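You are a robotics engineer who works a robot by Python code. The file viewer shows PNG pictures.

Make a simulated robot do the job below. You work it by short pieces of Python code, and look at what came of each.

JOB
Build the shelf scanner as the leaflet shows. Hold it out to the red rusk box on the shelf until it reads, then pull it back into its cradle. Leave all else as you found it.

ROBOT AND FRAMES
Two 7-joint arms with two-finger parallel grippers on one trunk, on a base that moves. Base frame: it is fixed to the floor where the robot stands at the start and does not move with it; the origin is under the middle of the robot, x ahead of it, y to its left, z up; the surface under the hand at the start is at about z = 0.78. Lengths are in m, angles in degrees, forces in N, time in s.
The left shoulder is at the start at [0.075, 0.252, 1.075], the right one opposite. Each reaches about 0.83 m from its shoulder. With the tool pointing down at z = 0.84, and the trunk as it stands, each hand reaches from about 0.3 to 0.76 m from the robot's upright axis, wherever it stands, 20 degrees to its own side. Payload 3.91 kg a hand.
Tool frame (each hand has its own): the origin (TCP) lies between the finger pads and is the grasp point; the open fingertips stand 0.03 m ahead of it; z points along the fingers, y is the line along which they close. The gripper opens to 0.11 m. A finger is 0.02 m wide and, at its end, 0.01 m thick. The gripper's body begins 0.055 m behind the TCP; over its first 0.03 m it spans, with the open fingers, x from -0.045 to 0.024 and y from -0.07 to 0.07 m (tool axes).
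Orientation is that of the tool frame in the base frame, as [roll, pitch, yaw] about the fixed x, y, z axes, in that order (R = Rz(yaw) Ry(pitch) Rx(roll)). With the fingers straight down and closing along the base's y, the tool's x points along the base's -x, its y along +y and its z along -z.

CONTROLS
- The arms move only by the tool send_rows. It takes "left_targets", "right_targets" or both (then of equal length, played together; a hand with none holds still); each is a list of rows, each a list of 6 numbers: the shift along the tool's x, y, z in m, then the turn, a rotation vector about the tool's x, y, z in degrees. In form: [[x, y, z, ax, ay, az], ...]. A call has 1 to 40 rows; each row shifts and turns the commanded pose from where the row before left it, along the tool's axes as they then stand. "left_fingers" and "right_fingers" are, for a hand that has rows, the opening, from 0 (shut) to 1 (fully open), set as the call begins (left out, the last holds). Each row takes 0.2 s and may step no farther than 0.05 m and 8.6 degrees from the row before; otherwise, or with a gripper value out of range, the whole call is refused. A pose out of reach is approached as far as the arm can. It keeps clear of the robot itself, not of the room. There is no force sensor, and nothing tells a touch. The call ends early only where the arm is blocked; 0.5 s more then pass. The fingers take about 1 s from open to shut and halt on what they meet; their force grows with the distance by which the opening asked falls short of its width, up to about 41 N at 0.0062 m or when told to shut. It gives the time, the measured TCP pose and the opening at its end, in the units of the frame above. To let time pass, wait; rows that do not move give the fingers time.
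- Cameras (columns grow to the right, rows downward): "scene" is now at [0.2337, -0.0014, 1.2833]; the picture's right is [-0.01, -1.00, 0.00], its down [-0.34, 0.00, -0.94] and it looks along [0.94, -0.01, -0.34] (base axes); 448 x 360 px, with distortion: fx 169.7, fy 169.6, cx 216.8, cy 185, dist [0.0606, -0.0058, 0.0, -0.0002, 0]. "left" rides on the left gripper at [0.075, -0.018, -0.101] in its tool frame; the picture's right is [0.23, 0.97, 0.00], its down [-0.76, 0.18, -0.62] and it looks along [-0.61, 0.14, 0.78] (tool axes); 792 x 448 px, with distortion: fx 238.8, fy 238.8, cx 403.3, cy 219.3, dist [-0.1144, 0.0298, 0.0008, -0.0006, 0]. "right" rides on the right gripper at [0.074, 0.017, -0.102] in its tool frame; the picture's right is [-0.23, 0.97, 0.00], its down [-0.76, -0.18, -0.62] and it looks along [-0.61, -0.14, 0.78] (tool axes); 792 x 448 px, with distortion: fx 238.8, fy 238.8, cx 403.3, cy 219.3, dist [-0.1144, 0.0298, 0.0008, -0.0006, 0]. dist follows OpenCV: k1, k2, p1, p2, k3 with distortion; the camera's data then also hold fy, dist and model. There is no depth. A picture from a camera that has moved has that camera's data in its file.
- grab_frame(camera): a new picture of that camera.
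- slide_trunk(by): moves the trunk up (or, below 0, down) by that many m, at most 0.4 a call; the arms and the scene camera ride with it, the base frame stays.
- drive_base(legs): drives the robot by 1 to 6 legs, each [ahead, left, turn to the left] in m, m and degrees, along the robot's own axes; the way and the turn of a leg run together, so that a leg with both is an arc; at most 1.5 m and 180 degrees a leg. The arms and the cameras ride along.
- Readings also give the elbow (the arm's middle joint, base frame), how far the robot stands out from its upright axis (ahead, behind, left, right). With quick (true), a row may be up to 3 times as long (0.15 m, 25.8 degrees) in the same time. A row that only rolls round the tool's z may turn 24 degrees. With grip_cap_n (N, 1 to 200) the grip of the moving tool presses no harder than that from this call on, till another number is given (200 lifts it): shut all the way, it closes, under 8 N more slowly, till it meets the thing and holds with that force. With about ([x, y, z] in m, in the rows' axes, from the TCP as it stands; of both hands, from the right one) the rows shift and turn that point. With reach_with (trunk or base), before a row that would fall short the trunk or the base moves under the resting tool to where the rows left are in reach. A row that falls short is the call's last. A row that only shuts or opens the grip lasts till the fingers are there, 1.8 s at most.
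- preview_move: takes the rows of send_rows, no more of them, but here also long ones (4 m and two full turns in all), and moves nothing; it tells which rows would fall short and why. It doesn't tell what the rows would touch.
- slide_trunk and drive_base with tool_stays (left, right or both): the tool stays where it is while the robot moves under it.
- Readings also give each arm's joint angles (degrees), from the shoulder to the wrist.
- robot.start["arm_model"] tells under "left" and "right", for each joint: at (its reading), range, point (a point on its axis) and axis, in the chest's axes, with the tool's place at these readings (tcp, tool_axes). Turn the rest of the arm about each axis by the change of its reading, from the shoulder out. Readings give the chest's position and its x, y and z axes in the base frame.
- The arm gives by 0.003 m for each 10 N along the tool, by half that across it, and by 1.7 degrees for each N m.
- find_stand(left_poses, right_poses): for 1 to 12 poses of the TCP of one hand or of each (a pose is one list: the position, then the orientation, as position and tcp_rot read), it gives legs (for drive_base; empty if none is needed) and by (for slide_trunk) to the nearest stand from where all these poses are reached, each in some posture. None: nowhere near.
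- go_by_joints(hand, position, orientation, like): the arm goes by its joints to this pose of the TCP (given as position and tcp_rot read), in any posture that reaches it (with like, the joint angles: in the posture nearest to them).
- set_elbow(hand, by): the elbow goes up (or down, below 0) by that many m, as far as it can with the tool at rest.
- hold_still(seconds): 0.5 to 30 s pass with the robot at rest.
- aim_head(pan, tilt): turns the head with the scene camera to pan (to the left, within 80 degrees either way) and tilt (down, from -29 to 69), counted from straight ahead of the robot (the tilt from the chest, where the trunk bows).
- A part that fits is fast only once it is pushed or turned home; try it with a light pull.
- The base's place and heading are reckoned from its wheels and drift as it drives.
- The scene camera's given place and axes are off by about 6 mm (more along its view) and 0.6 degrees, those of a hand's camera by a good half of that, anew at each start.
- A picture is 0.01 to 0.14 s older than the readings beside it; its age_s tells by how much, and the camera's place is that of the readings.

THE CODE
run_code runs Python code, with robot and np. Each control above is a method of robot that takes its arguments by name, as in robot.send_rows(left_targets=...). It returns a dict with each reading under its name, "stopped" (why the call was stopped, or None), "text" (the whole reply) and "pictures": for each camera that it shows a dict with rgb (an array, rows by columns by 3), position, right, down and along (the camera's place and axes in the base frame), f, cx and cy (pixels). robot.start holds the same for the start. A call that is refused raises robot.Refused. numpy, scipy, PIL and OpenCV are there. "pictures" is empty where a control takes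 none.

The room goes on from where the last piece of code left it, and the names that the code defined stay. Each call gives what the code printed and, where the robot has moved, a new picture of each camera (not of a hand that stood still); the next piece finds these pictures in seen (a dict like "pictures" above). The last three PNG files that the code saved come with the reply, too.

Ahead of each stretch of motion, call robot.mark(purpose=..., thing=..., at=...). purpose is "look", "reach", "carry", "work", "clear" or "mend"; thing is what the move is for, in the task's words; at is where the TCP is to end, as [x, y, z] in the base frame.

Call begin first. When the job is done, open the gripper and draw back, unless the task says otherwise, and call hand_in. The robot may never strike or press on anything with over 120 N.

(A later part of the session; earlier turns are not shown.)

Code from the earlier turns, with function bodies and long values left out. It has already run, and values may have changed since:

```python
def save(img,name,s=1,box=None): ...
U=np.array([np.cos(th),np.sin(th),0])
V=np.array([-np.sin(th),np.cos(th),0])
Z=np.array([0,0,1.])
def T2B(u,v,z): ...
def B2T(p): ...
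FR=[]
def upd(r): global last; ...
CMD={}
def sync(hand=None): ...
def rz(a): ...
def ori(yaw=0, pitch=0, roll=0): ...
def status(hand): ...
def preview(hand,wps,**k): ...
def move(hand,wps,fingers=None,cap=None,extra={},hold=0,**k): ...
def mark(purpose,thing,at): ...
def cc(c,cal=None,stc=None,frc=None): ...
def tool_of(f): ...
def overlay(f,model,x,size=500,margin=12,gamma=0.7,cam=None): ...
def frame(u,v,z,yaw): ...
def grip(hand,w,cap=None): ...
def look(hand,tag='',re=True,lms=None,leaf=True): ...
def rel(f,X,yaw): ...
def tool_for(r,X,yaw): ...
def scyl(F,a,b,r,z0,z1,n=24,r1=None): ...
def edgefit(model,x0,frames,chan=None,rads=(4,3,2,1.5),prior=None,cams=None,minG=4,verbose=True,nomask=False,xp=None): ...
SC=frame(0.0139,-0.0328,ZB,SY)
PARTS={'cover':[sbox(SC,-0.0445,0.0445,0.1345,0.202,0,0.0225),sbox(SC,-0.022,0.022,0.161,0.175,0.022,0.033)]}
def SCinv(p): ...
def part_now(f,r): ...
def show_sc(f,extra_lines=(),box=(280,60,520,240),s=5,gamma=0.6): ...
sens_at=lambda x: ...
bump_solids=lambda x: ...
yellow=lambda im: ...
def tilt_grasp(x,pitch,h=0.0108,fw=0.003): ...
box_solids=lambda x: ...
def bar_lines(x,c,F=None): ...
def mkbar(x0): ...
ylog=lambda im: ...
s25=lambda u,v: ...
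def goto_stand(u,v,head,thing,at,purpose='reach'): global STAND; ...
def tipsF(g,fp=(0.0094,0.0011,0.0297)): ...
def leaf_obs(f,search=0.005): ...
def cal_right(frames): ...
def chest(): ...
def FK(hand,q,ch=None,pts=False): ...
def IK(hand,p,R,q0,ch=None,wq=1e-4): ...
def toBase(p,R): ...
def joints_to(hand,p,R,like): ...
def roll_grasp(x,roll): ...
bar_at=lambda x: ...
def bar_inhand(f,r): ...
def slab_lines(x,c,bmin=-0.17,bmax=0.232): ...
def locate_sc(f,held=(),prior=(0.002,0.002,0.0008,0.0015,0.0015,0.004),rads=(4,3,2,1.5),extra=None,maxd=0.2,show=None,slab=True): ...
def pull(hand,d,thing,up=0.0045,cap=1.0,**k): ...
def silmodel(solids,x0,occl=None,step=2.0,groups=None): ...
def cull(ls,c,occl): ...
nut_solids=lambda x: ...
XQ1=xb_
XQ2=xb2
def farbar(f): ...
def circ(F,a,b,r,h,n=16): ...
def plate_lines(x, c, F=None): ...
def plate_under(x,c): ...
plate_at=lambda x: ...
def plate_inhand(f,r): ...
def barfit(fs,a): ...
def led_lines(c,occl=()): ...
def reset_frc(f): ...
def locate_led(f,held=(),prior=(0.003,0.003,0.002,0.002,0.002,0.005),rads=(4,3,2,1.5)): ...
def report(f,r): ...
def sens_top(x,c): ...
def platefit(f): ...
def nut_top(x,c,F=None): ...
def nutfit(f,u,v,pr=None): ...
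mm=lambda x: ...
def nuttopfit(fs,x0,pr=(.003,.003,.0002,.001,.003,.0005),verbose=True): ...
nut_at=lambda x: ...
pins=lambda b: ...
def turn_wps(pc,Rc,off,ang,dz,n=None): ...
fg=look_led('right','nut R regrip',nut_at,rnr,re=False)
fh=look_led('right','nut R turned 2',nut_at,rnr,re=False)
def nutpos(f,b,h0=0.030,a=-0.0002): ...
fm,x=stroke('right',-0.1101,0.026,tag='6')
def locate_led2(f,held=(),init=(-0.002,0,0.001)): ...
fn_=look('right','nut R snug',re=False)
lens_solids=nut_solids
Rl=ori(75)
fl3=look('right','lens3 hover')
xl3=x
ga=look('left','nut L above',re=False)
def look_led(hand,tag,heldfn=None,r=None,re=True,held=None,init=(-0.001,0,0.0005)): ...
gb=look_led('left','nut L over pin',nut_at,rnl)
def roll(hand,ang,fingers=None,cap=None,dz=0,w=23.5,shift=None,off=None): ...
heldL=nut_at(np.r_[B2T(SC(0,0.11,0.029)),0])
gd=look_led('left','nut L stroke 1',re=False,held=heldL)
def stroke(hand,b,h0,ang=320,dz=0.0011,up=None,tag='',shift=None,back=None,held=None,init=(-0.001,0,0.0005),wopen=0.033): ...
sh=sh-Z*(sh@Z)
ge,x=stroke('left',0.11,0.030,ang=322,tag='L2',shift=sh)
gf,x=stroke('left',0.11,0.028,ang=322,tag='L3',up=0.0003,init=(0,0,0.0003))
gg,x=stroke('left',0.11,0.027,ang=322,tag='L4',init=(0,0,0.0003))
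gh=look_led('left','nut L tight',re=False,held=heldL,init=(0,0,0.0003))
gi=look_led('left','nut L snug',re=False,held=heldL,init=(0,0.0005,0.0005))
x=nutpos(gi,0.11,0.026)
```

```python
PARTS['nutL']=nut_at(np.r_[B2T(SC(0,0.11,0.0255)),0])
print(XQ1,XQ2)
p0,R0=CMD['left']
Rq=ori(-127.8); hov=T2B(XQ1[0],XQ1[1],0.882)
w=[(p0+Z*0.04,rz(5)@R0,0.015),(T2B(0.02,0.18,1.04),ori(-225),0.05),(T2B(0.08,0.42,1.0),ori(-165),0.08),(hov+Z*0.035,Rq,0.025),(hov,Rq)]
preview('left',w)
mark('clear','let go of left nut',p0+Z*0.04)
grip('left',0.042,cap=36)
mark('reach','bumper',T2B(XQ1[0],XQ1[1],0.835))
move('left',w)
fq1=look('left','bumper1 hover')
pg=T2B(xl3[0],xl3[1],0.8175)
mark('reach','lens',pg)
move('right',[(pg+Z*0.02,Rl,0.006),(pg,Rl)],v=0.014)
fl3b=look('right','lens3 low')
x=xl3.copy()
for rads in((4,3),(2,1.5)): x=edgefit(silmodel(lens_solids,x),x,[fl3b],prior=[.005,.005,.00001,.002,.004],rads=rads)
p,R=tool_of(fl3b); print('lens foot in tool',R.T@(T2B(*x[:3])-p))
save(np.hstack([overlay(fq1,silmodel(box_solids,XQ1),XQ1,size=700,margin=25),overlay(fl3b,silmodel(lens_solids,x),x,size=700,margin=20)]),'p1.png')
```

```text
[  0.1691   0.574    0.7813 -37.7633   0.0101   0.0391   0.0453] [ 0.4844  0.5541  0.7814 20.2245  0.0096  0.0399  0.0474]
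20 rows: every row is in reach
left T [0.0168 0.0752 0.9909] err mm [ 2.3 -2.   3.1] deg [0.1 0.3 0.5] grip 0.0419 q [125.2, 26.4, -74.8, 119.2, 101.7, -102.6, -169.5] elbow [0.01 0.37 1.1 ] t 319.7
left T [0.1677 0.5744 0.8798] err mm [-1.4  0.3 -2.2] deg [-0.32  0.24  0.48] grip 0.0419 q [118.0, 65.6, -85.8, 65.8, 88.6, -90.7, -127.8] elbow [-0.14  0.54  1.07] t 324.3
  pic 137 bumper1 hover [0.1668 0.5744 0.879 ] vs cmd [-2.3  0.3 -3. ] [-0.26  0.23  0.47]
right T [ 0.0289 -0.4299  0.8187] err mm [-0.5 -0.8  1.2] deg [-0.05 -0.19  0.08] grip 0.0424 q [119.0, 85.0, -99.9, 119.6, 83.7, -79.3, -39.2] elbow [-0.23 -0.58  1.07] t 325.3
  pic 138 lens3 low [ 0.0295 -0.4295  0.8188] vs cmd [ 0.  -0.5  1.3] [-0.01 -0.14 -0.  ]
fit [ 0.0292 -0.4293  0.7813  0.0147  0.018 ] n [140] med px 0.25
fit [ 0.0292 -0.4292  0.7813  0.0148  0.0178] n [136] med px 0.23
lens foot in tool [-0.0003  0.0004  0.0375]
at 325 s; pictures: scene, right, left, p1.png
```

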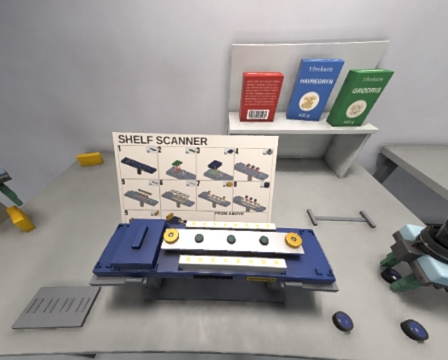

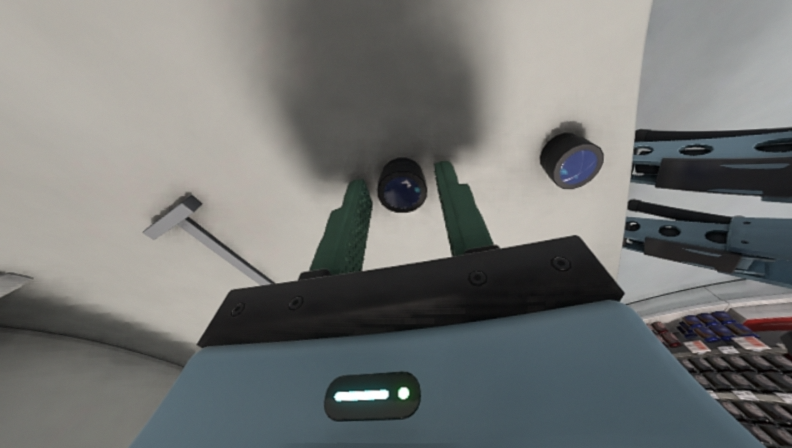

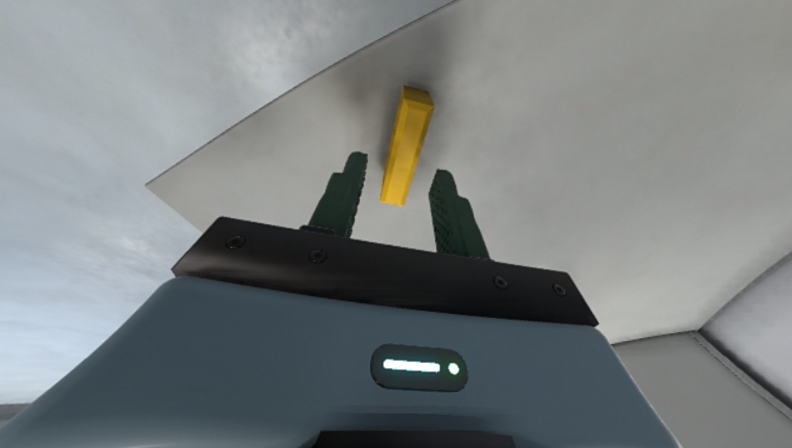

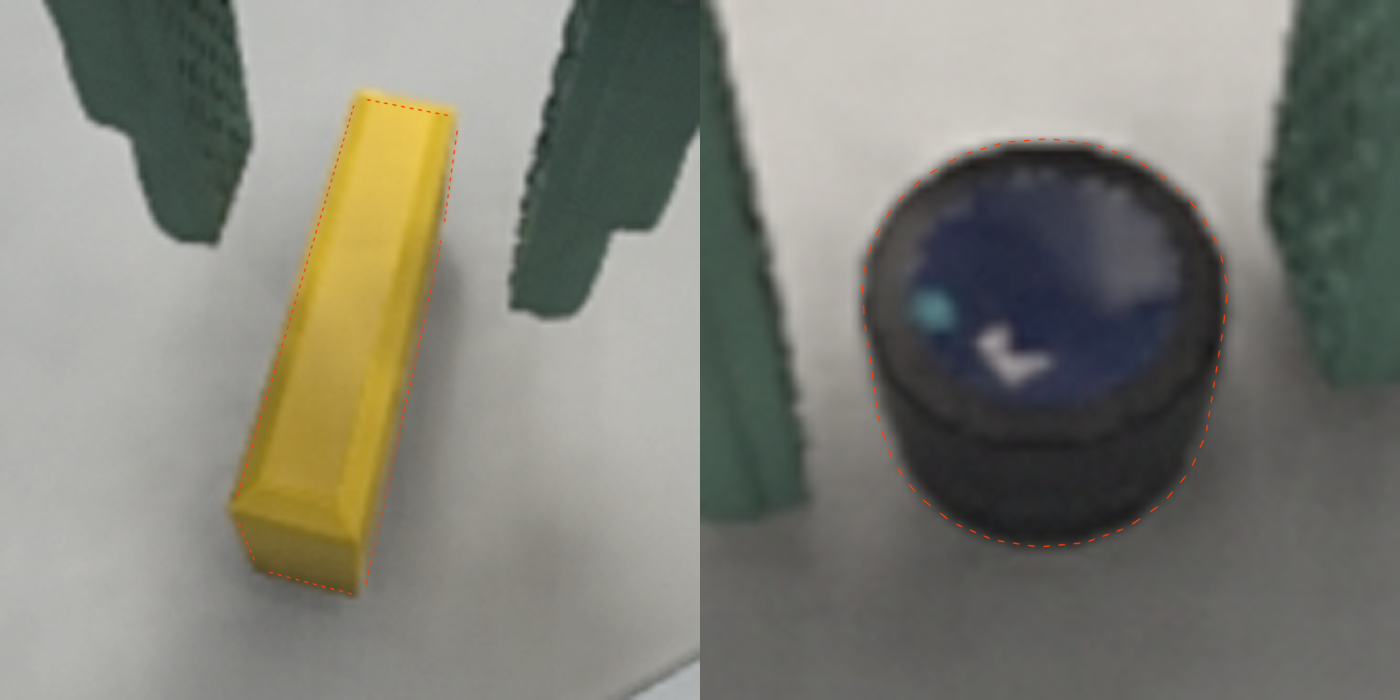

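```python
grip('right',0.0,cap=36)
fl3c=look('right','lens3 gripped')
def lens2_solids(x):
    F=frame(x[0],x[1],x[2],0); return [scyl(F,0,0,x[3],0,x[4],24),scyl(F,0,0,x[5],0,x[6],24)]
def lens_model(x0):
    sm=silmodel(lens2_solids,x0)
    return lambda x,c: sm(x,c)+[circ(frame(x[0],x[1],x[2],0),0,0,x[7],x[4],24)]
for i in (108,109,125,138):
    x=np.array([-0.0706,-0.3975,0.7813,0.014,0.02,0.0148,0.004,0.0105])
    for rads in((4,3),(2,1.5)): x=edgefit(lens_model(x),x,[FR[i]],prior=[.003,.003,.00001,.001,.003,.001,.002,.001],rads=rads,verbose=False)
    print(i,np.round(x*1e3,1))
    if i==109: xa=x
    if i==138: xb=x
save(np.hstack([overlay(FR[109],lens_model(xa),xa,size=600),overlay(FR[138],lens_model(xb),xb,size=600)]),'p1.png')
save(np.hstack([overlay(FR[109],lambda x,c:[l*1 for l in lens_model(xa)(x,c)[:1]]+[lens_model(xa)(x,c)[40]],xa,size=600,margin=40,gamma=0.4),overlay(FR[98],lambda x,c:[circ(frame(*x[:3],0),0,0,0.014,0.0,4)[:2]],xl3,size=600,margin=70,gamma=0.4)]),'p2.png')
```

```text
right T [ 0.029  -0.4299  0.8187] err mm [-0.5 -0.4 -0.1] deg [ 0.15 -0.1   0.08] grip 0.0285 q [119.0, 85.1, -99.9, 119.6, 83.7, -79.3, -39.3] elbow [-0.23 -0.58  1.07] t 326.3
  pic 139 lens3 gripped [ 0.0295 -0.4296  0.8188] vs cmd [ 0.  -0.1  0. ] [ 0.1  -0.04 -0.01]
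108 [ -70.2 -396.9  781.3   14.8   17.9   14.5   11.6   10.8]
109 [ -70.5 -397.   781.3   14.8   18.5   14.2   11.9   10.9]
125 [ -69.8 -397.3  781.3   14.8   18.1   14.5   11.5   10.9]
138 [ -69.9 -397.6  781.3   14.8   18.5   14.4   11.3   10.8]
at 326 s; pictures: scene, right, p1.png, p2.png
```

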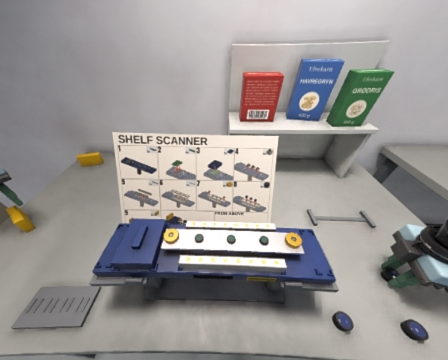

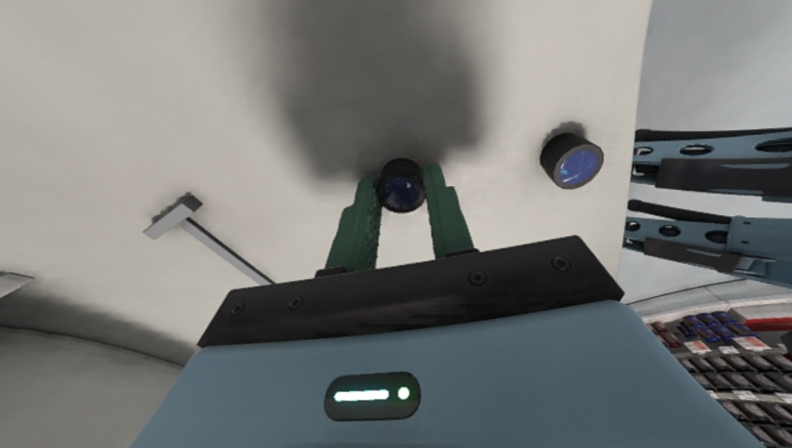

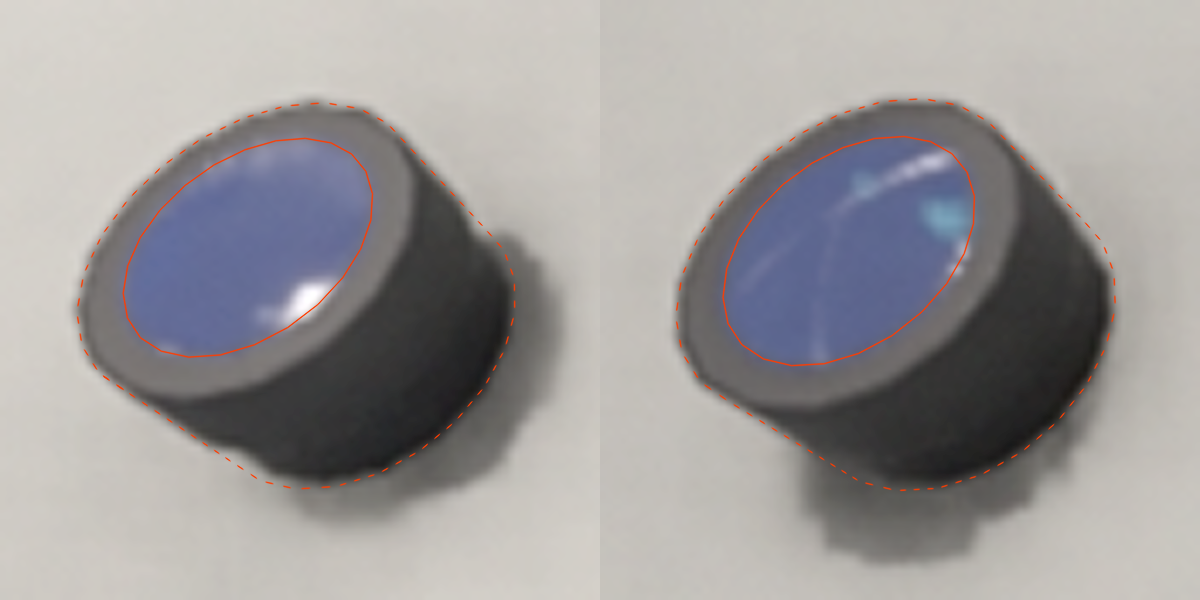

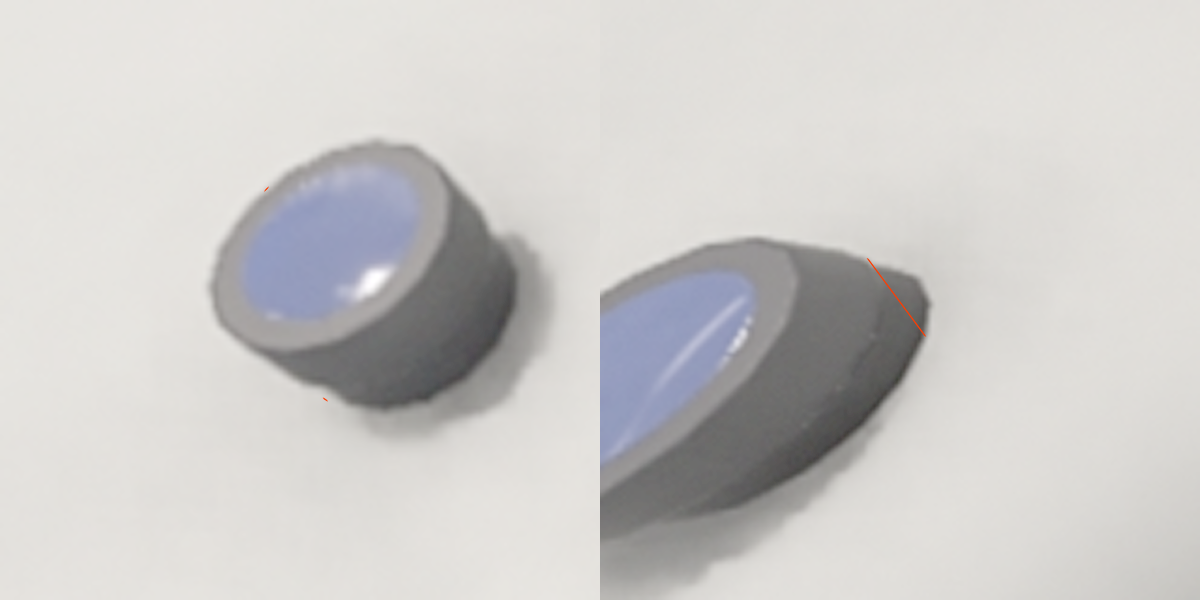

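```python
def lens2_solids(x):
    F=frame(x[0],x[1],x[2],0); return [scyl(F,0,0,x[3],x[6],x[4],24),scyl(F,0,0,x[5],0,x[6],24)]
xs=[]
for i in (108,109,125,138):
    x=np.array([-0.0703,-0.3973,0.7813,0.0147,0.0195,0.013,0.007,0.0108])
    for rads in((3,2),(2,1.5)): x=edgefit(lens_model(x),x,[FR[i]],prior=[.003,.003,.00001,.001,.003,.001,.002,.001],rads=rads,verbose=False)
    print(i,np.round(x*1e3,1)); xs.append(x)
LSH=np.mean(xs,0)
def lensfit(f,u,v,z=0.7813,pr=(.003,.003,.00001),verbose=True,rads0=(3,2),nomask=False):
    x=LSH.copy(); x[:3]=u,v,z
    for rads in(rads0,(2,1.5)): x=edgefit(lens_model(x),x,[f],prior=list(pr)+[.0002,.00001,.0002,.00001,.0002],rads=rads,verbose=False,nomask=nomask)
    if verbose: print('  lens',np.round(x*1e3,1))
    return x
xx=[lensfit(f,0.0292,-0.4292) for f in (fl3,fl3b,fl3c)]
p,R=tool_of(fl3c); print('lens foot in tool',R.T@(T2B(*xx[2][:3])-p),R.T@(T2B(*xx[1][:3])-p))
save(np.hstack([overlay(FR[109],lens_model(xs[1]),xs[1],size=470),overlay(fl3b,lens_model(xx[1]),xx[1],size=470),overlay(fl3c,lens_model(xx[2]),xx[2],size=470)]),'p1.png')
```

```text
108 [ -70.9 -398.1  781.3   14.7   19.5   13.7    8.7   10.7]
109 [ -71.1 -398.1  781.3   14.7   19.6   13.7    9.2   10.8]
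125 [ -69.2 -398.4  781.3   14.7   19.6   13.8    8.7   10.8]
138 [ -69.3 -398.7  781.3   14.7   19.7   13.7    9.    10.7]
  lens [  28.9 -430.2  781.3   14.7   19.6   13.7    8.9   10.7]
  lens [  28.7 -430.3  781.3   14.7   19.6   13.7    8.9   10.8]
  lens [  29.1 -430.4  781.3   14.7   19.6   13.6    8.9   10.7]
lens foot in tool [0.0009 0.0003 0.0375] [0.0009 0.0007 0.0375]
at 326 s; pictures: p1.png
```

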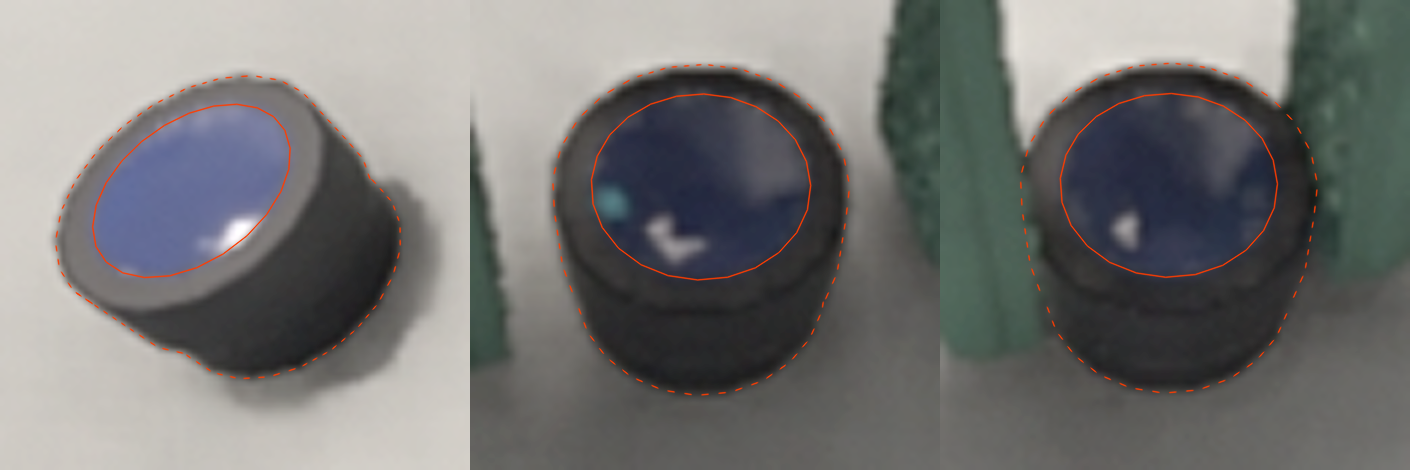

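```python
def barrel_m(x,c): return [circ(SC,x[0],x[1],x[2],x[3],24)]
bar_sol=lambda x:[scyl(SC,x[0],x[1],x[2],0.025,x[3],24)]
BAR={}
for b in (0.06,0,-0.06):
    fs=[f for f in (fm,fn_,fg,fh,ga,gb,ge,gg,gh,gi) if abs(SCinv(tool_of(f)[0])[1]-b)<0.125]
    x=np.array([0,b,0.0083,0.029])
    x=edgefit(silmodel(bar_sol,x),x,fs,prior=[.001,.001,.0005,.002],rads=(3,2,1.5)); BAR[b]=x
p,R=tool_of(fl3c)
rl=rel(fl3c,p+R@np.array([0.0010,0.0002,0.0375]),75.)
lens_at=lambda x: nut_solids(np.r_[x[:3],0.015,0.02])
pe,Re=tool_for(rl,SC(BAR[0.06][0],BAR[0.06][1],0.0249),180.)
w=[(p+Z*0.06,R,0.03),(T2B(0.015,-0.33,1.015),ori(115),0.07),(pe+Z*0.04-V*0.10,ori(160),0.04),(pe+Z*0.036-V*0.01,Re,0.01),(pe+Z*0.014,Re)]
preview('right',w)
mark('carry','lens',pe)
move('right',w)
la=look_led('right','lens1 above',lens_at,rl,init=(-0.001,0,0.0005))
barrels=[circ(SC,BAR[b][0],BAR[b][1],BAR[b][2],BAR[b][3],24) for b in BAR]
save(show_sc(la,barrels,box=(240,80,560,260),s=4),'p1.png')
```

```text
fit [0.0007 0.0598 0.0083 0.0288] n [52, 50, 80, 83, 84, 100] med px 0.36
fit [ 0.0009 -0.0001  0.0088  0.0298] n [0, 0, 76, 51, 18, 4, 12, 0, 17, 0] med px 0.21
fit [ 0.0004 -0.0597  0.0081  0.0297] n [102, 100, 66, 46] med px 0.26
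17 rows: every row is in reach
right T [0.0151 0.0296 1.0038] err mm [ 0.9  2.5 -2.6] deg [ 0.15  0.37 -0.01] grip 0.0285 q [133.3, 9.9, -81.6, 105.6, 104.6, -96.4, -81.8] elbow [ 0.03 -0.28  1.15] t 330.1
  pic 140 lens1 above [0.0153 0.0287 1.0039] vs cmd [ 1.2  1.6 -2.5] [ 0.12  0.26 -0.09]
  locate_led 140 n 58 corr mm [ 0.4  1.1 -0.2] deg [0.04 0.02 0.34]
  tool SC [ 0.3 62.6 74.2] vs cmd [ 0.6  2.7 -2.2] [0.16 0.28 0.25]
  part SC [ 1.1 62.6 36.7] yaw -179.3 tilt [-0.16 -0.28]
at 330 s; pictures: scene, right, p1.png
```

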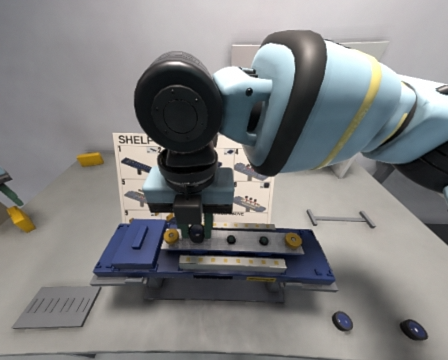

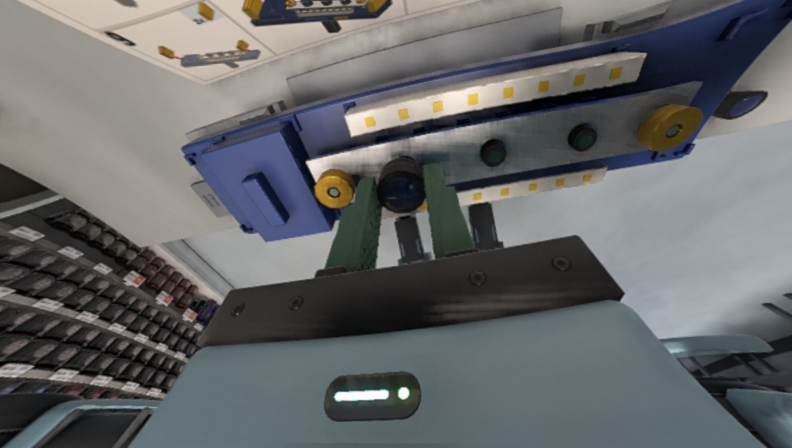

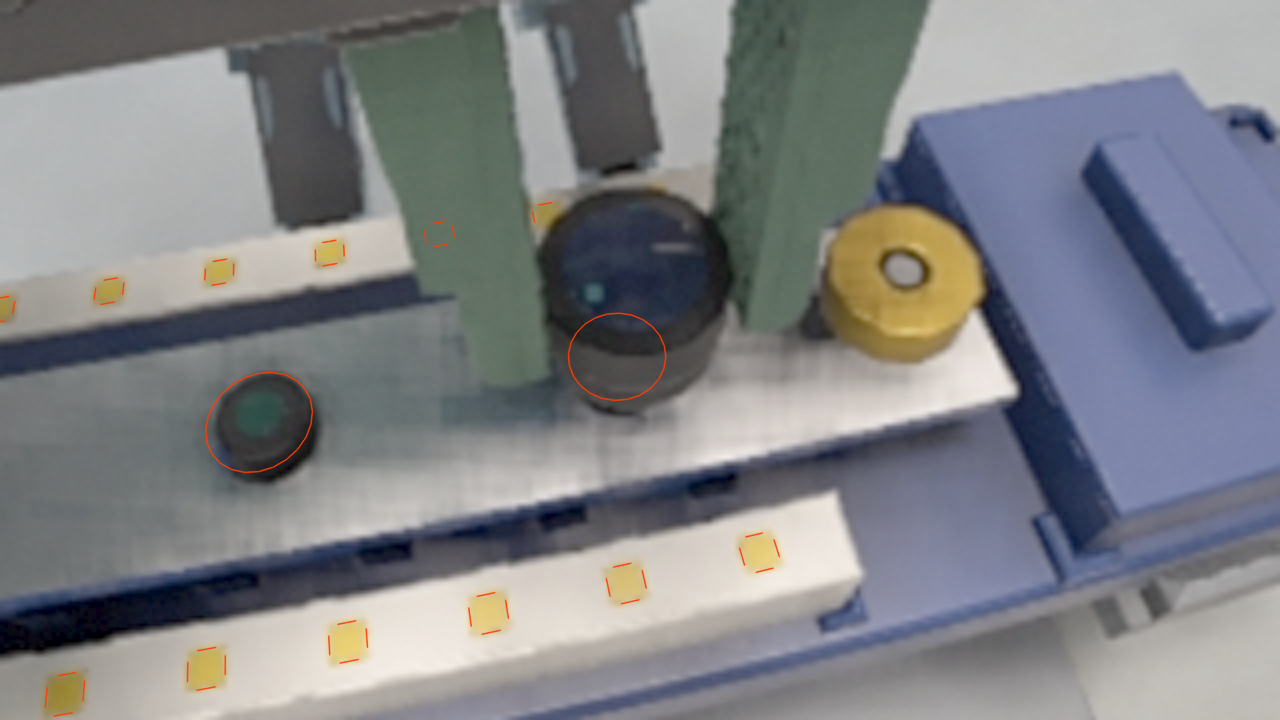

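```python
pe,Re=tool_for(rl,SC(0.0004,0.0599,0.0249),180.)
move('right',[(pe+Z*0.0095,Re,0.002),(pe+Z*0.008,Re)],v=0.005)
lb=look_led('right','lens1 over barrel',lens_at,rl,init=(0,0.0005,0.0003))
e=SCinv(T2B(*part_now(lb,rl)[:3]))-np.array([0.0004,0.0599,0])
if np.hypot(*e[:2])<0.0015:
    mark('work','set lens on its barrel',pe)
    move('right',[(pe+Z*0.007,Re,0.001),(pe-Z*0.001,Re)],v=0.003,hold=1)
    lc=look_led('right','lens1 on barrel',lens_at,rl,re=False,init=(0,0.0005,0.0003))
def lenspos(f,b,h0,a=0.0004,free=False):
    X=B2T(SC(a,b,h0)); x=lensfit(f,*X,pr=(.00002,.00002,.004) if not free else (.002,.002,.004),verbose=False,nomask=False)
    print('  LENS foot SC',np.round(SCinv(T2B(*x[:3]))*1e3,2)); return x
x=lenspos(lc,0.0599,SCinv(T2B(*part_now(lc,rl)[:3]))[2])
save(show_sc(lc,lens_model(x)(x,cc(lc)),box=(320,120,480,240),s=7),'p1.png')
```

```text
right T [0.0139 0.0261 1.    ] err mm [ 0.1 -1.1 -0.4] deg [-0.45  0.37 -0.11] grip 0.0285 q [133.1, 10.0, -81.9, 106.1, 104.5, -96.6, -81.5] elbow [ 0.03 -0.28  1.15] t 330.9
  pic 141 lens1 over barrel [0.0145 0.0265 0.9999] vs cmd [ 0.6 -0.7 -0.5] [-0.43  0.23 -0.16]
  locate_led 141 n 60 corr mm [-1.   0.7  1.1] deg [0.03 0.02 0.37]
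  tool SC [-0.8 60.5 71.2] vs cmd [-0.3  0.5  0.8] [-0.4   0.25  0.21]
  part SC [-0.1 60.1 33.7] yaw -179.34 tilt [ 0.4  -0.25]
right T [0.0147 0.0256 0.9948] err mm [ 0.9 -1.6  3.4] deg [ 0.15 -0.34 -0.11] grip 0.0285 q [132.5, 10.5, -82.1, 106.9, 103.2, -95.9, -81.3] elbow [ 0.03 -0.28  1.14] t 332.2
  pic 142 lens1 on barrel [0.0145 0.0254 0.9947] vs cmd [ 0.7 -1.8  3.3] [ 0.13 -0.37 -0.18]
  locate_led 142 n 64 corr mm [0.1 1.2 1. ] deg [0.01 0.04 0.18]
  tool SC [ 0.2 59.8 65.9] vs cmd [ 0.7 -0.2  4.5] [ 0.14 -0.33 -0.01]
  part SC [ 1.4 59.8 28.4] yaw 180.44 tilt [-0.14  0.33]
  LENS foot SC [ 0.4  59.9  27.32]
at 332 s; pictures: scene, right, p1.png
```

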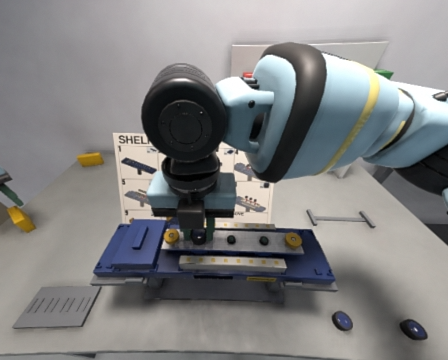

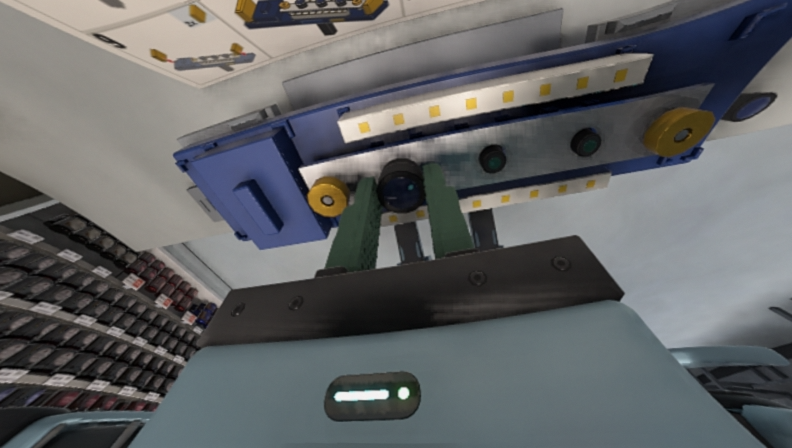

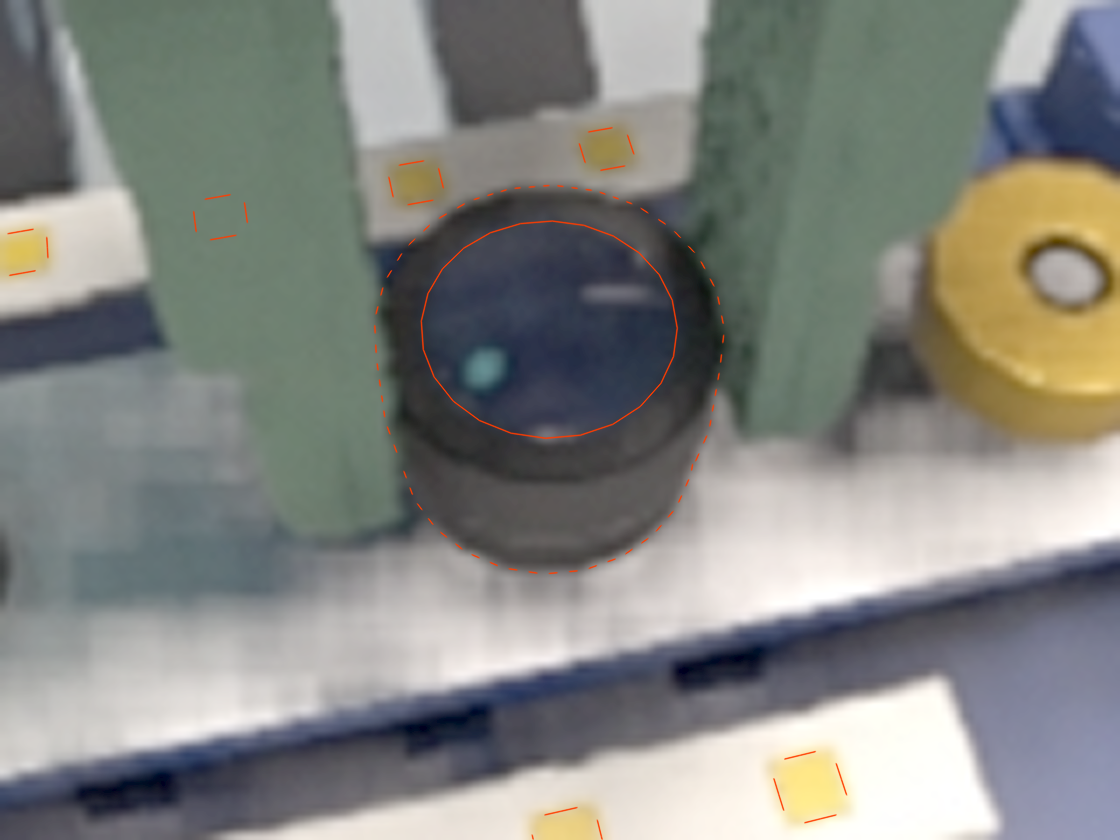

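```python
mark('work','screw lens onto its barrel',pe)
roll('right',-45,dz=0.001,shift=-U*0.0008,off=[0.001,0.0002,0],w=9)
ld=look_led('right','lens1 turn 45',lens_at,rl,re=False,init=(0,0.0005,0.0003))
x=lenspos(ld,0.0599,SCinv(T2B(*part_now(ld,rl)[:3]))[2])
save(show_sc(ld,lens_model(x)(x,cc(ld)),box=(320,120,480,240),s=7),'p1.png')
```

```text
right T [0.0148 0.0259 0.9946] err mm [ 1.3 -2.   2.2] deg [-0.01 -0.56 -0.51] grip 0.0285 q [135.4, 10.7, -85.7, 107.0, 105.1, -92.3, -36.8] elbow [ 0.03 -0.28  1.16] t 333.6
  pic 143 lens1 turn 45 [0.0149 0.0258 0.9951] vs cmd [ 1.4 -2.1  2.6] [-0.05 -0.53 -0.51]
  locate_led 143 n 64 corr mm [-0.2  0.9  0.5] deg [0.   0.03 0.4 ]
  tool SC [ 0.3 60.  65.8] vs cmd [ 1.2 -0.6  3.4] [-0.05 -0.5  -0.11]
  part SC [ 1.1 59.2 28.3] yaw 135.34 tilt [-0.18  0.32]
  LENS foot SC [ 0.42 59.91 27.07]
at 334 s; pictures: scene, right, p1.png
```

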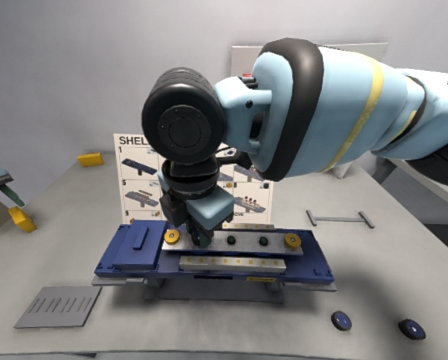

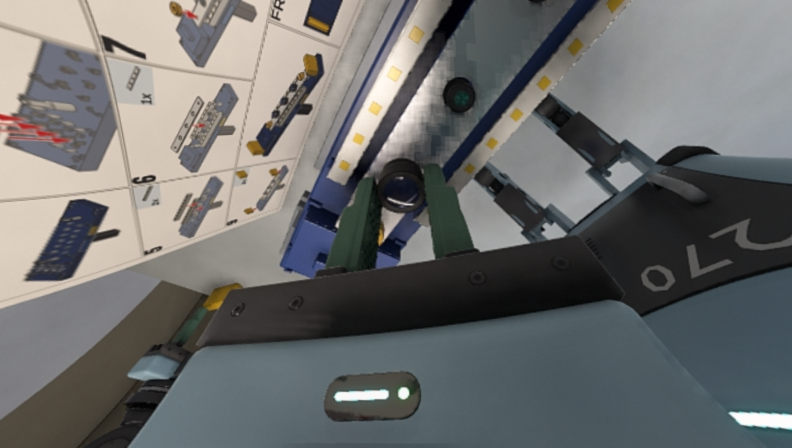

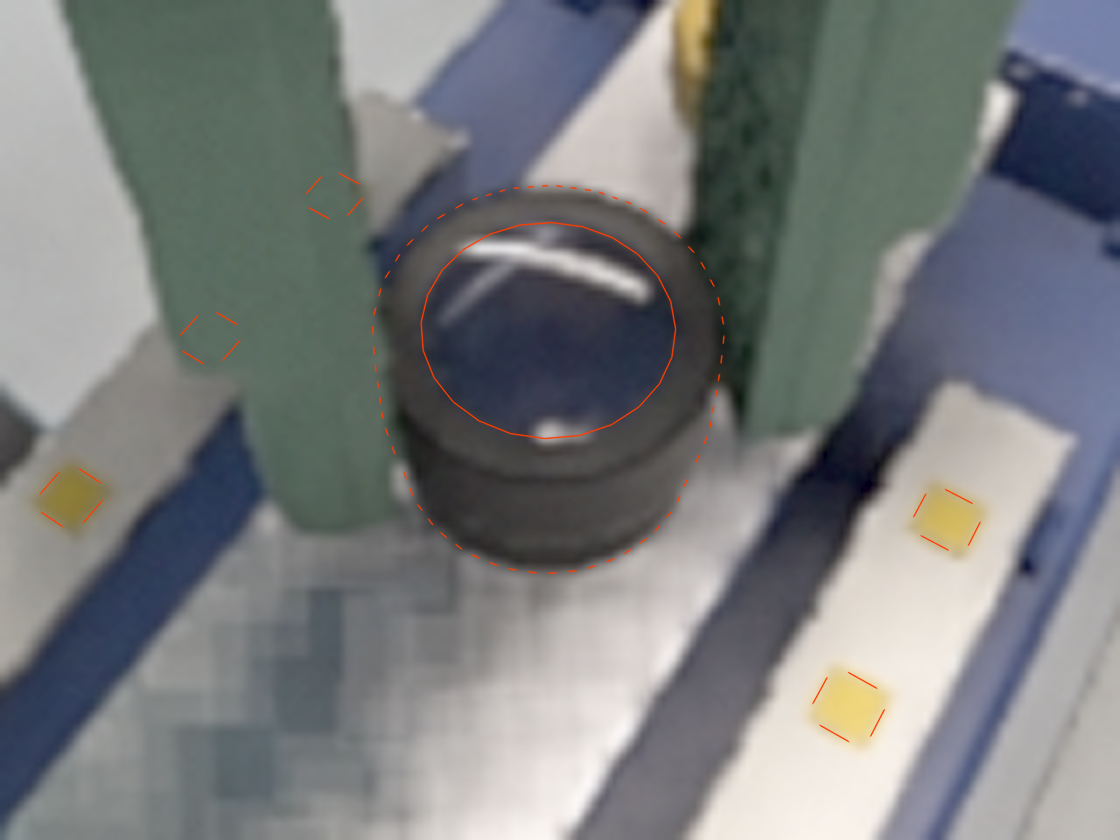

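```python
sh=SC(0.0003,0.0599,0)-CMD['right'][0]; sh=sh-Z*(sh@Z); print(sh)
roll('right',-20,shift=sh,w=10)
roll('right',-175,w=20)
le=look_led('right','lens1 stroke 1',lens_at,rl,re=False,init=(0,0.0005,0.0003))
x=lenspos(le,0.0599,0.027)
save(show_sc(le,lens_model(x)(x,cc(le)),box=(320,120,480,240),s=7),'p1.png')
```

```text
[ 0.0008 -0.0011  0.    ]
right T [0.0148 0.0259 0.9946] err mm [ 0.2 -1.2  2.2] deg [-0.02 -0.41 -0.31] grip 0.0285 q [138.2, 10.9, -87.4, 106.9, 107.1, -90.5, -17.6] elbow [ 0.03 -0.28  1.17] t 334.3
right T [0.0142 0.0255 0.9946] err mm [-0.4 -1.6  2.2] deg [ 0.04 -0.26 -0.31] grip 0.0285 q [154.7, 9.3, -104.0, 106.7, 120.2, -74.3, 150.2] elbow [-0.01 -0.27  1.25] t 336.5
  pic 144 lens1 stroke 1 [0.0146 0.0252 0.9943] vs cmd [-0.1 -1.9  1.9] [ 0.03 -0.17 -0.42]
  locate_led 144 n 64 corr mm [0.3 1.1 0.6] deg [0.06 0.03 0.17]
  tool SC [ 0.5 59.5 65.2] vs cmd [ 0.2 -0.4  2.8] [ 0.09 -0.13 -0.26]
  part SC [ 0.1 60.7 27.7] yaw -59.81 tilt [0.26 0.34]
  LENS foot SC [ 0.39 59.9  27.14]
at 336 s; pictures: scene, right, p1.png
```

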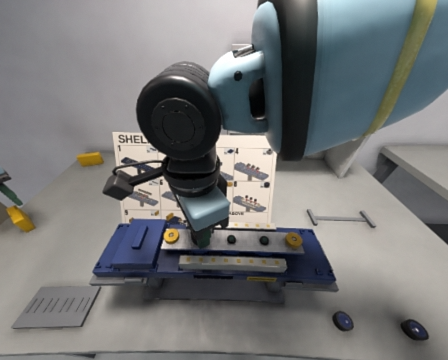

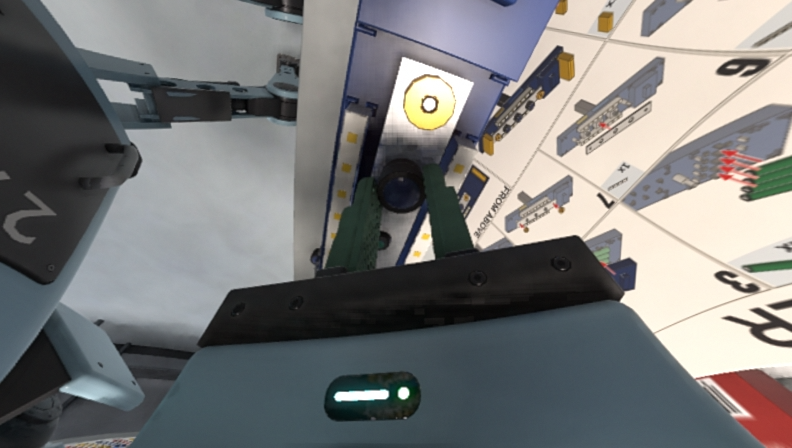

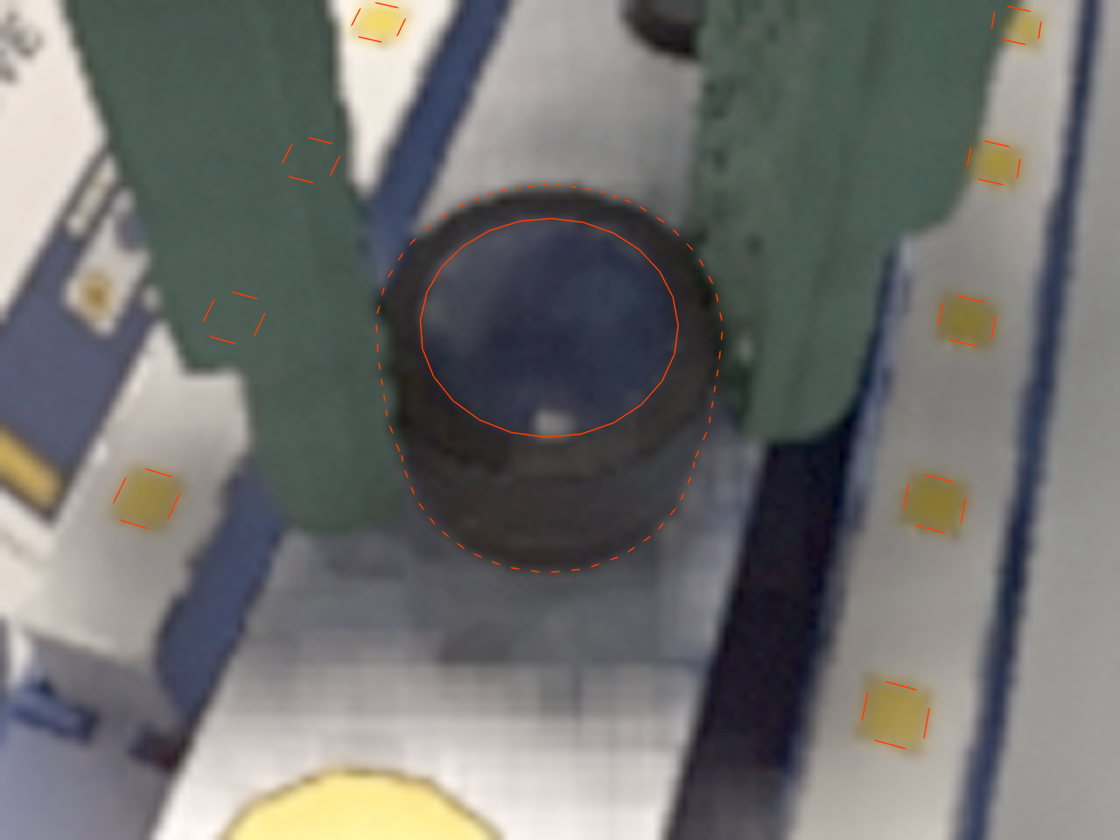

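```python
def lstroke(hand,b,h0,ang=315,dz=0.0009,up=None,tag='',shift=None,back=None,init=(0,0.0005,0.0003),cap=36,w=23.5,a=0.0004):
    grip(hand,0.036,cap=36)
    roll(hand,ang if back is None else back,dz=dz if up is None else up,shift=shift)
    grip(hand,0.0,cap=cap)
    roll(hand,-ang,dz=-dz,w=w)
    f=look_led(hand,'lens stroke '+tag,re=False,held=lens_at(np.r_[B2T(SC(0,b,h0)),0]),init=init)
    return f,lenspos(f,b,h0,a=a)
lf,x=lstroke('right',0.0599,0.0265,tag='2')
save(np.hstack([show_sc(f,[],box=(340,130,460,230),s=6) for f in (le,lf)]),'p1.png')
```

```text
right T [0.0155 0.0253 0.9938] err mm [ 0.8 -1.8  1.4] deg [ 0.04 -0.26 -0.41] grip 0.0356 q [154.6, 9.3, -104.2, 106.8, 120.1, -74.2, 150.3] elbow [-0.01 -0.28  1.25] t 337.1
right T [0.0157 0.0265 0.9939] err mm [ 1.  -0.5  0.6] deg [ 0.19 -0.43 -0.01] grip 0.0356 q [125.8, 9.3, -76.2, 107.0, 98.5, -102.2, -155.2] elbow [ 0.04 -0.28  1.11] t 340.5
right T [0.0155 0.0266 0.9938] err mm [ 0.9 -0.5  0.5] deg [ 0.31 -0.36 -0.41] grip 0.0287 q [125.8, 9.3, -76.2, 107.1, 98.5, -102.2, -154.9] elbow [ 0.04 -0.28  1.11] t 341.1
right T [0.0144 0.0259 0.9922] err mm [-0.3 -1.2 -0.2] deg [ 0.06  0.1  -0.61] grip 0.0287 q [154.1, 9.3, -104.1, 106.9, 119.7, -74.1, 150.7] elbow [-0.01 -0.27  1.25] t 344.4
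  pic 145 lens stroke 2 [0.0142 0.0257 0.9926] vs cmd [-0.4 -1.4  0.2] [ 0.09  0.08 -0.68]
  locate_led 145 n 64 corr mm [0.4 1.4 0.9] deg [-0.   -0.02  0.03]
  tool SC [ 0.2 60.4 63.8] vs cmd [-0.1  0.5  1.4] [ 0.08  0.06 -0.65]
  LENS foot SC [ 0.42 59.91 26.04]
at 344 s; pictures: scene, p1.png
```

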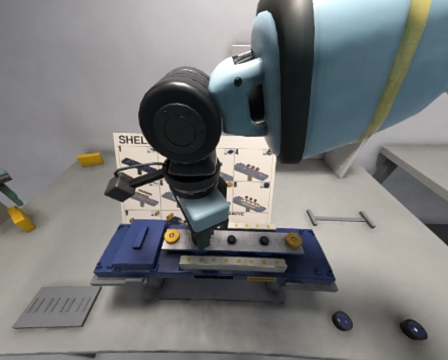

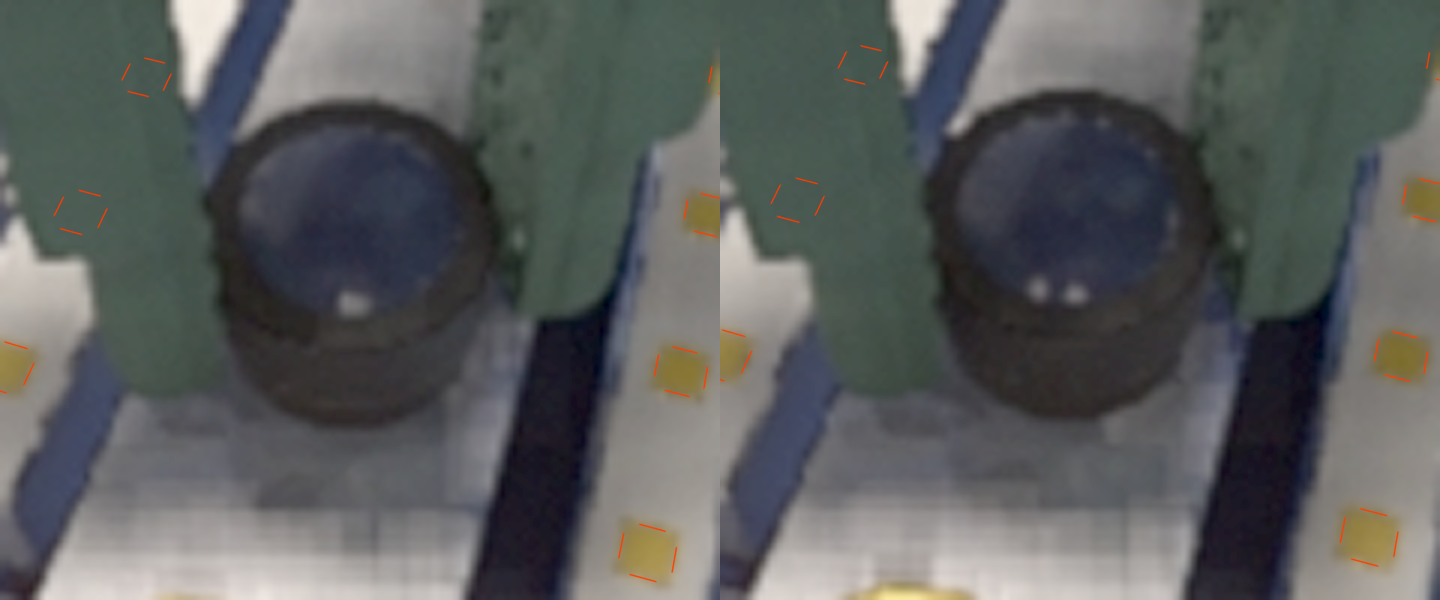

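```python
lg,x=lstroke('right',0.0599,0.0255,tag='3',up=0.0004)
save(np.hstack([show_sc(f,[],box=(340,130,460,230),s=6) for f in (lf,lg)]),'p1.png')
```

```text
right T [0.0154 0.0241 0.992 ] err mm [ 0.7 -3.  -0.4] deg [ 0.02 -0.03 -0.31] grip 0.0353 q [153.9, 9.4, -104.0, 107.0, 119.6, -74.2, 150.3] elbow [-0.01 -0.27  1.25] t 345.3
right T [0.0152 0.024  0.992 ] err mm [ 0.5 -3.1 -0.8] deg [-0.1  -0.35 -0.21] grip 0.0353 q [125.3, 9.5, -76.3, 107.3, 98.1, -102.3, -154.9] elbow [ 0.04 -0.28  1.11] t 348.4
right T [0.0151 0.024  0.9918] err mm [ 0.4 -3.1 -1. ] deg [-0.08 -0.26 -0.21] grip 0.0285 q [125.3, 9.5, -76.3, 107.3, 98.1, -102.3, -155.0] elbow [ 0.04 -0.28  1.11] t 349.2
right T [0.0157 0.0245 0.9912] err mm [ 1.1 -2.6 -0.7] deg [-0.1  -0.22 -0.51] grip 0.0285 q [154.2, 8.9, -105.2, 107.0, 119.8, -73.2, 150.3] elbow [-0.01 -0.27  1.26] t 352.4
  pic 146 lens stroke 3 [0.0156 0.0249 0.9918] vs cmd [ 0.9 -2.2 -0.1] [-0.07 -0.08 -0.56]
  locate_led 146 n 64 corr mm [-0.8  1.6 -0. ] deg [0.01 0.01 0.11]
  tool SC [ 0.4 59.8 62.1] vs cmd [ 0.1 -0.1  0.1] [-0.06 -0.07 -0.44]
  LENS foot SC [ 0.39 59.9  25.44]
at 352 s; pictures: scene, p1.png
```

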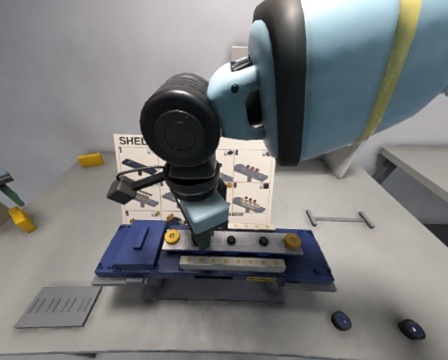

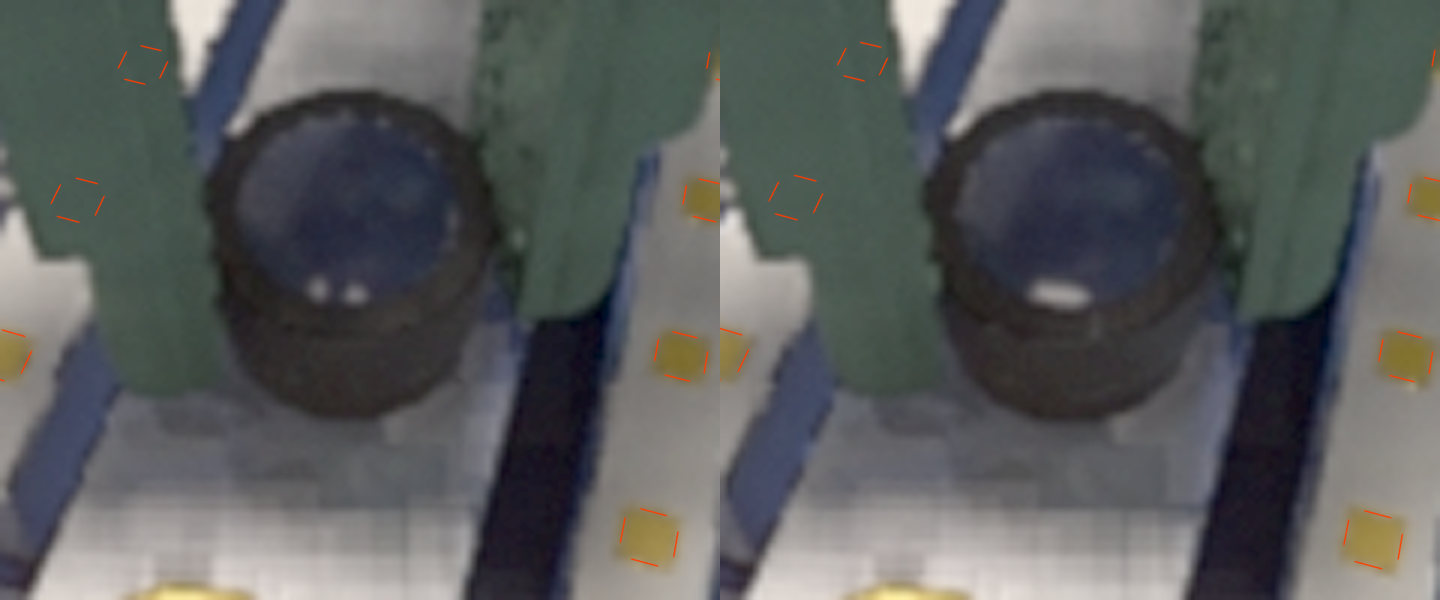

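```python
lh,x=lstroke('right',0.0599,0.025,tag='4',up=0.0004,dz=0.0007,init=(0,0.0015,0.0003))
save(np.hstack([show_sc(f,[],box=(340,130,460,230),s=6) for f in (lg,lh)]),'p1.png')
```

```text
right T [0.0148 0.0254 0.9902] err mm [ 0.2 -1.7 -1.7] deg [ 0.26 -0.25 -0.51] grip 0.0355 q [154.1, 9.0, -105.1, 107.1, 119.7, -72.9, 150.4] elbow [-0.01 -0.27  1.25] t 353.0
right T [0.0159 0.0247 0.9919] err mm [ 1.2 -2.4 -0.4] deg [ 0.24 -0.24 -0.21] grip 0.0355 q [128.4, 9.9, -78.0, 107.1, 100.3, -100.1, -155.2] elbow [ 0.03 -0.28  1.12] t 356.3
right T [0.0148 0.0253 0.9899] err mm [ 0.1 -1.8 -2.4] deg [ 0.11 -0.31 -0.21] grip 0.0285 q [128.3, 9.9, -78.1, 107.1, 100.2, -100.1, -155.2] elbow [ 0.03 -0.28  1.12] t 356.9
right T [0.0158 0.026  0.9895] err mm [ 1.1 -1.  -2.1] deg [-0.01 -0.17  0.29] grip 0.0285 q [156.9, 8.6, -106.5, 107.0, 122.0, -71.7, 148.3] elbow [-0.02 -0.27  1.26] t 360.3
  pic 147 lens stroke 4 [0.0151 0.026  0.9898] vs cmd [ 0.4 -1.1 -1.8] [-0.01 -0.2   0.26]
  locate_led 147 n 64 corr mm [-0.6 -0.1  0.9] deg [0.02 0.01 0.24]
  tool SC [ 0.1 60.3 61. ] vs cmd [-0.2  0.4 -0.6] [ 0.02 -0.19  0.5 ]
  LENS foot SC [ 0.4  59.9  24.48]
at 360 s; pictures: scene, p1.png
```

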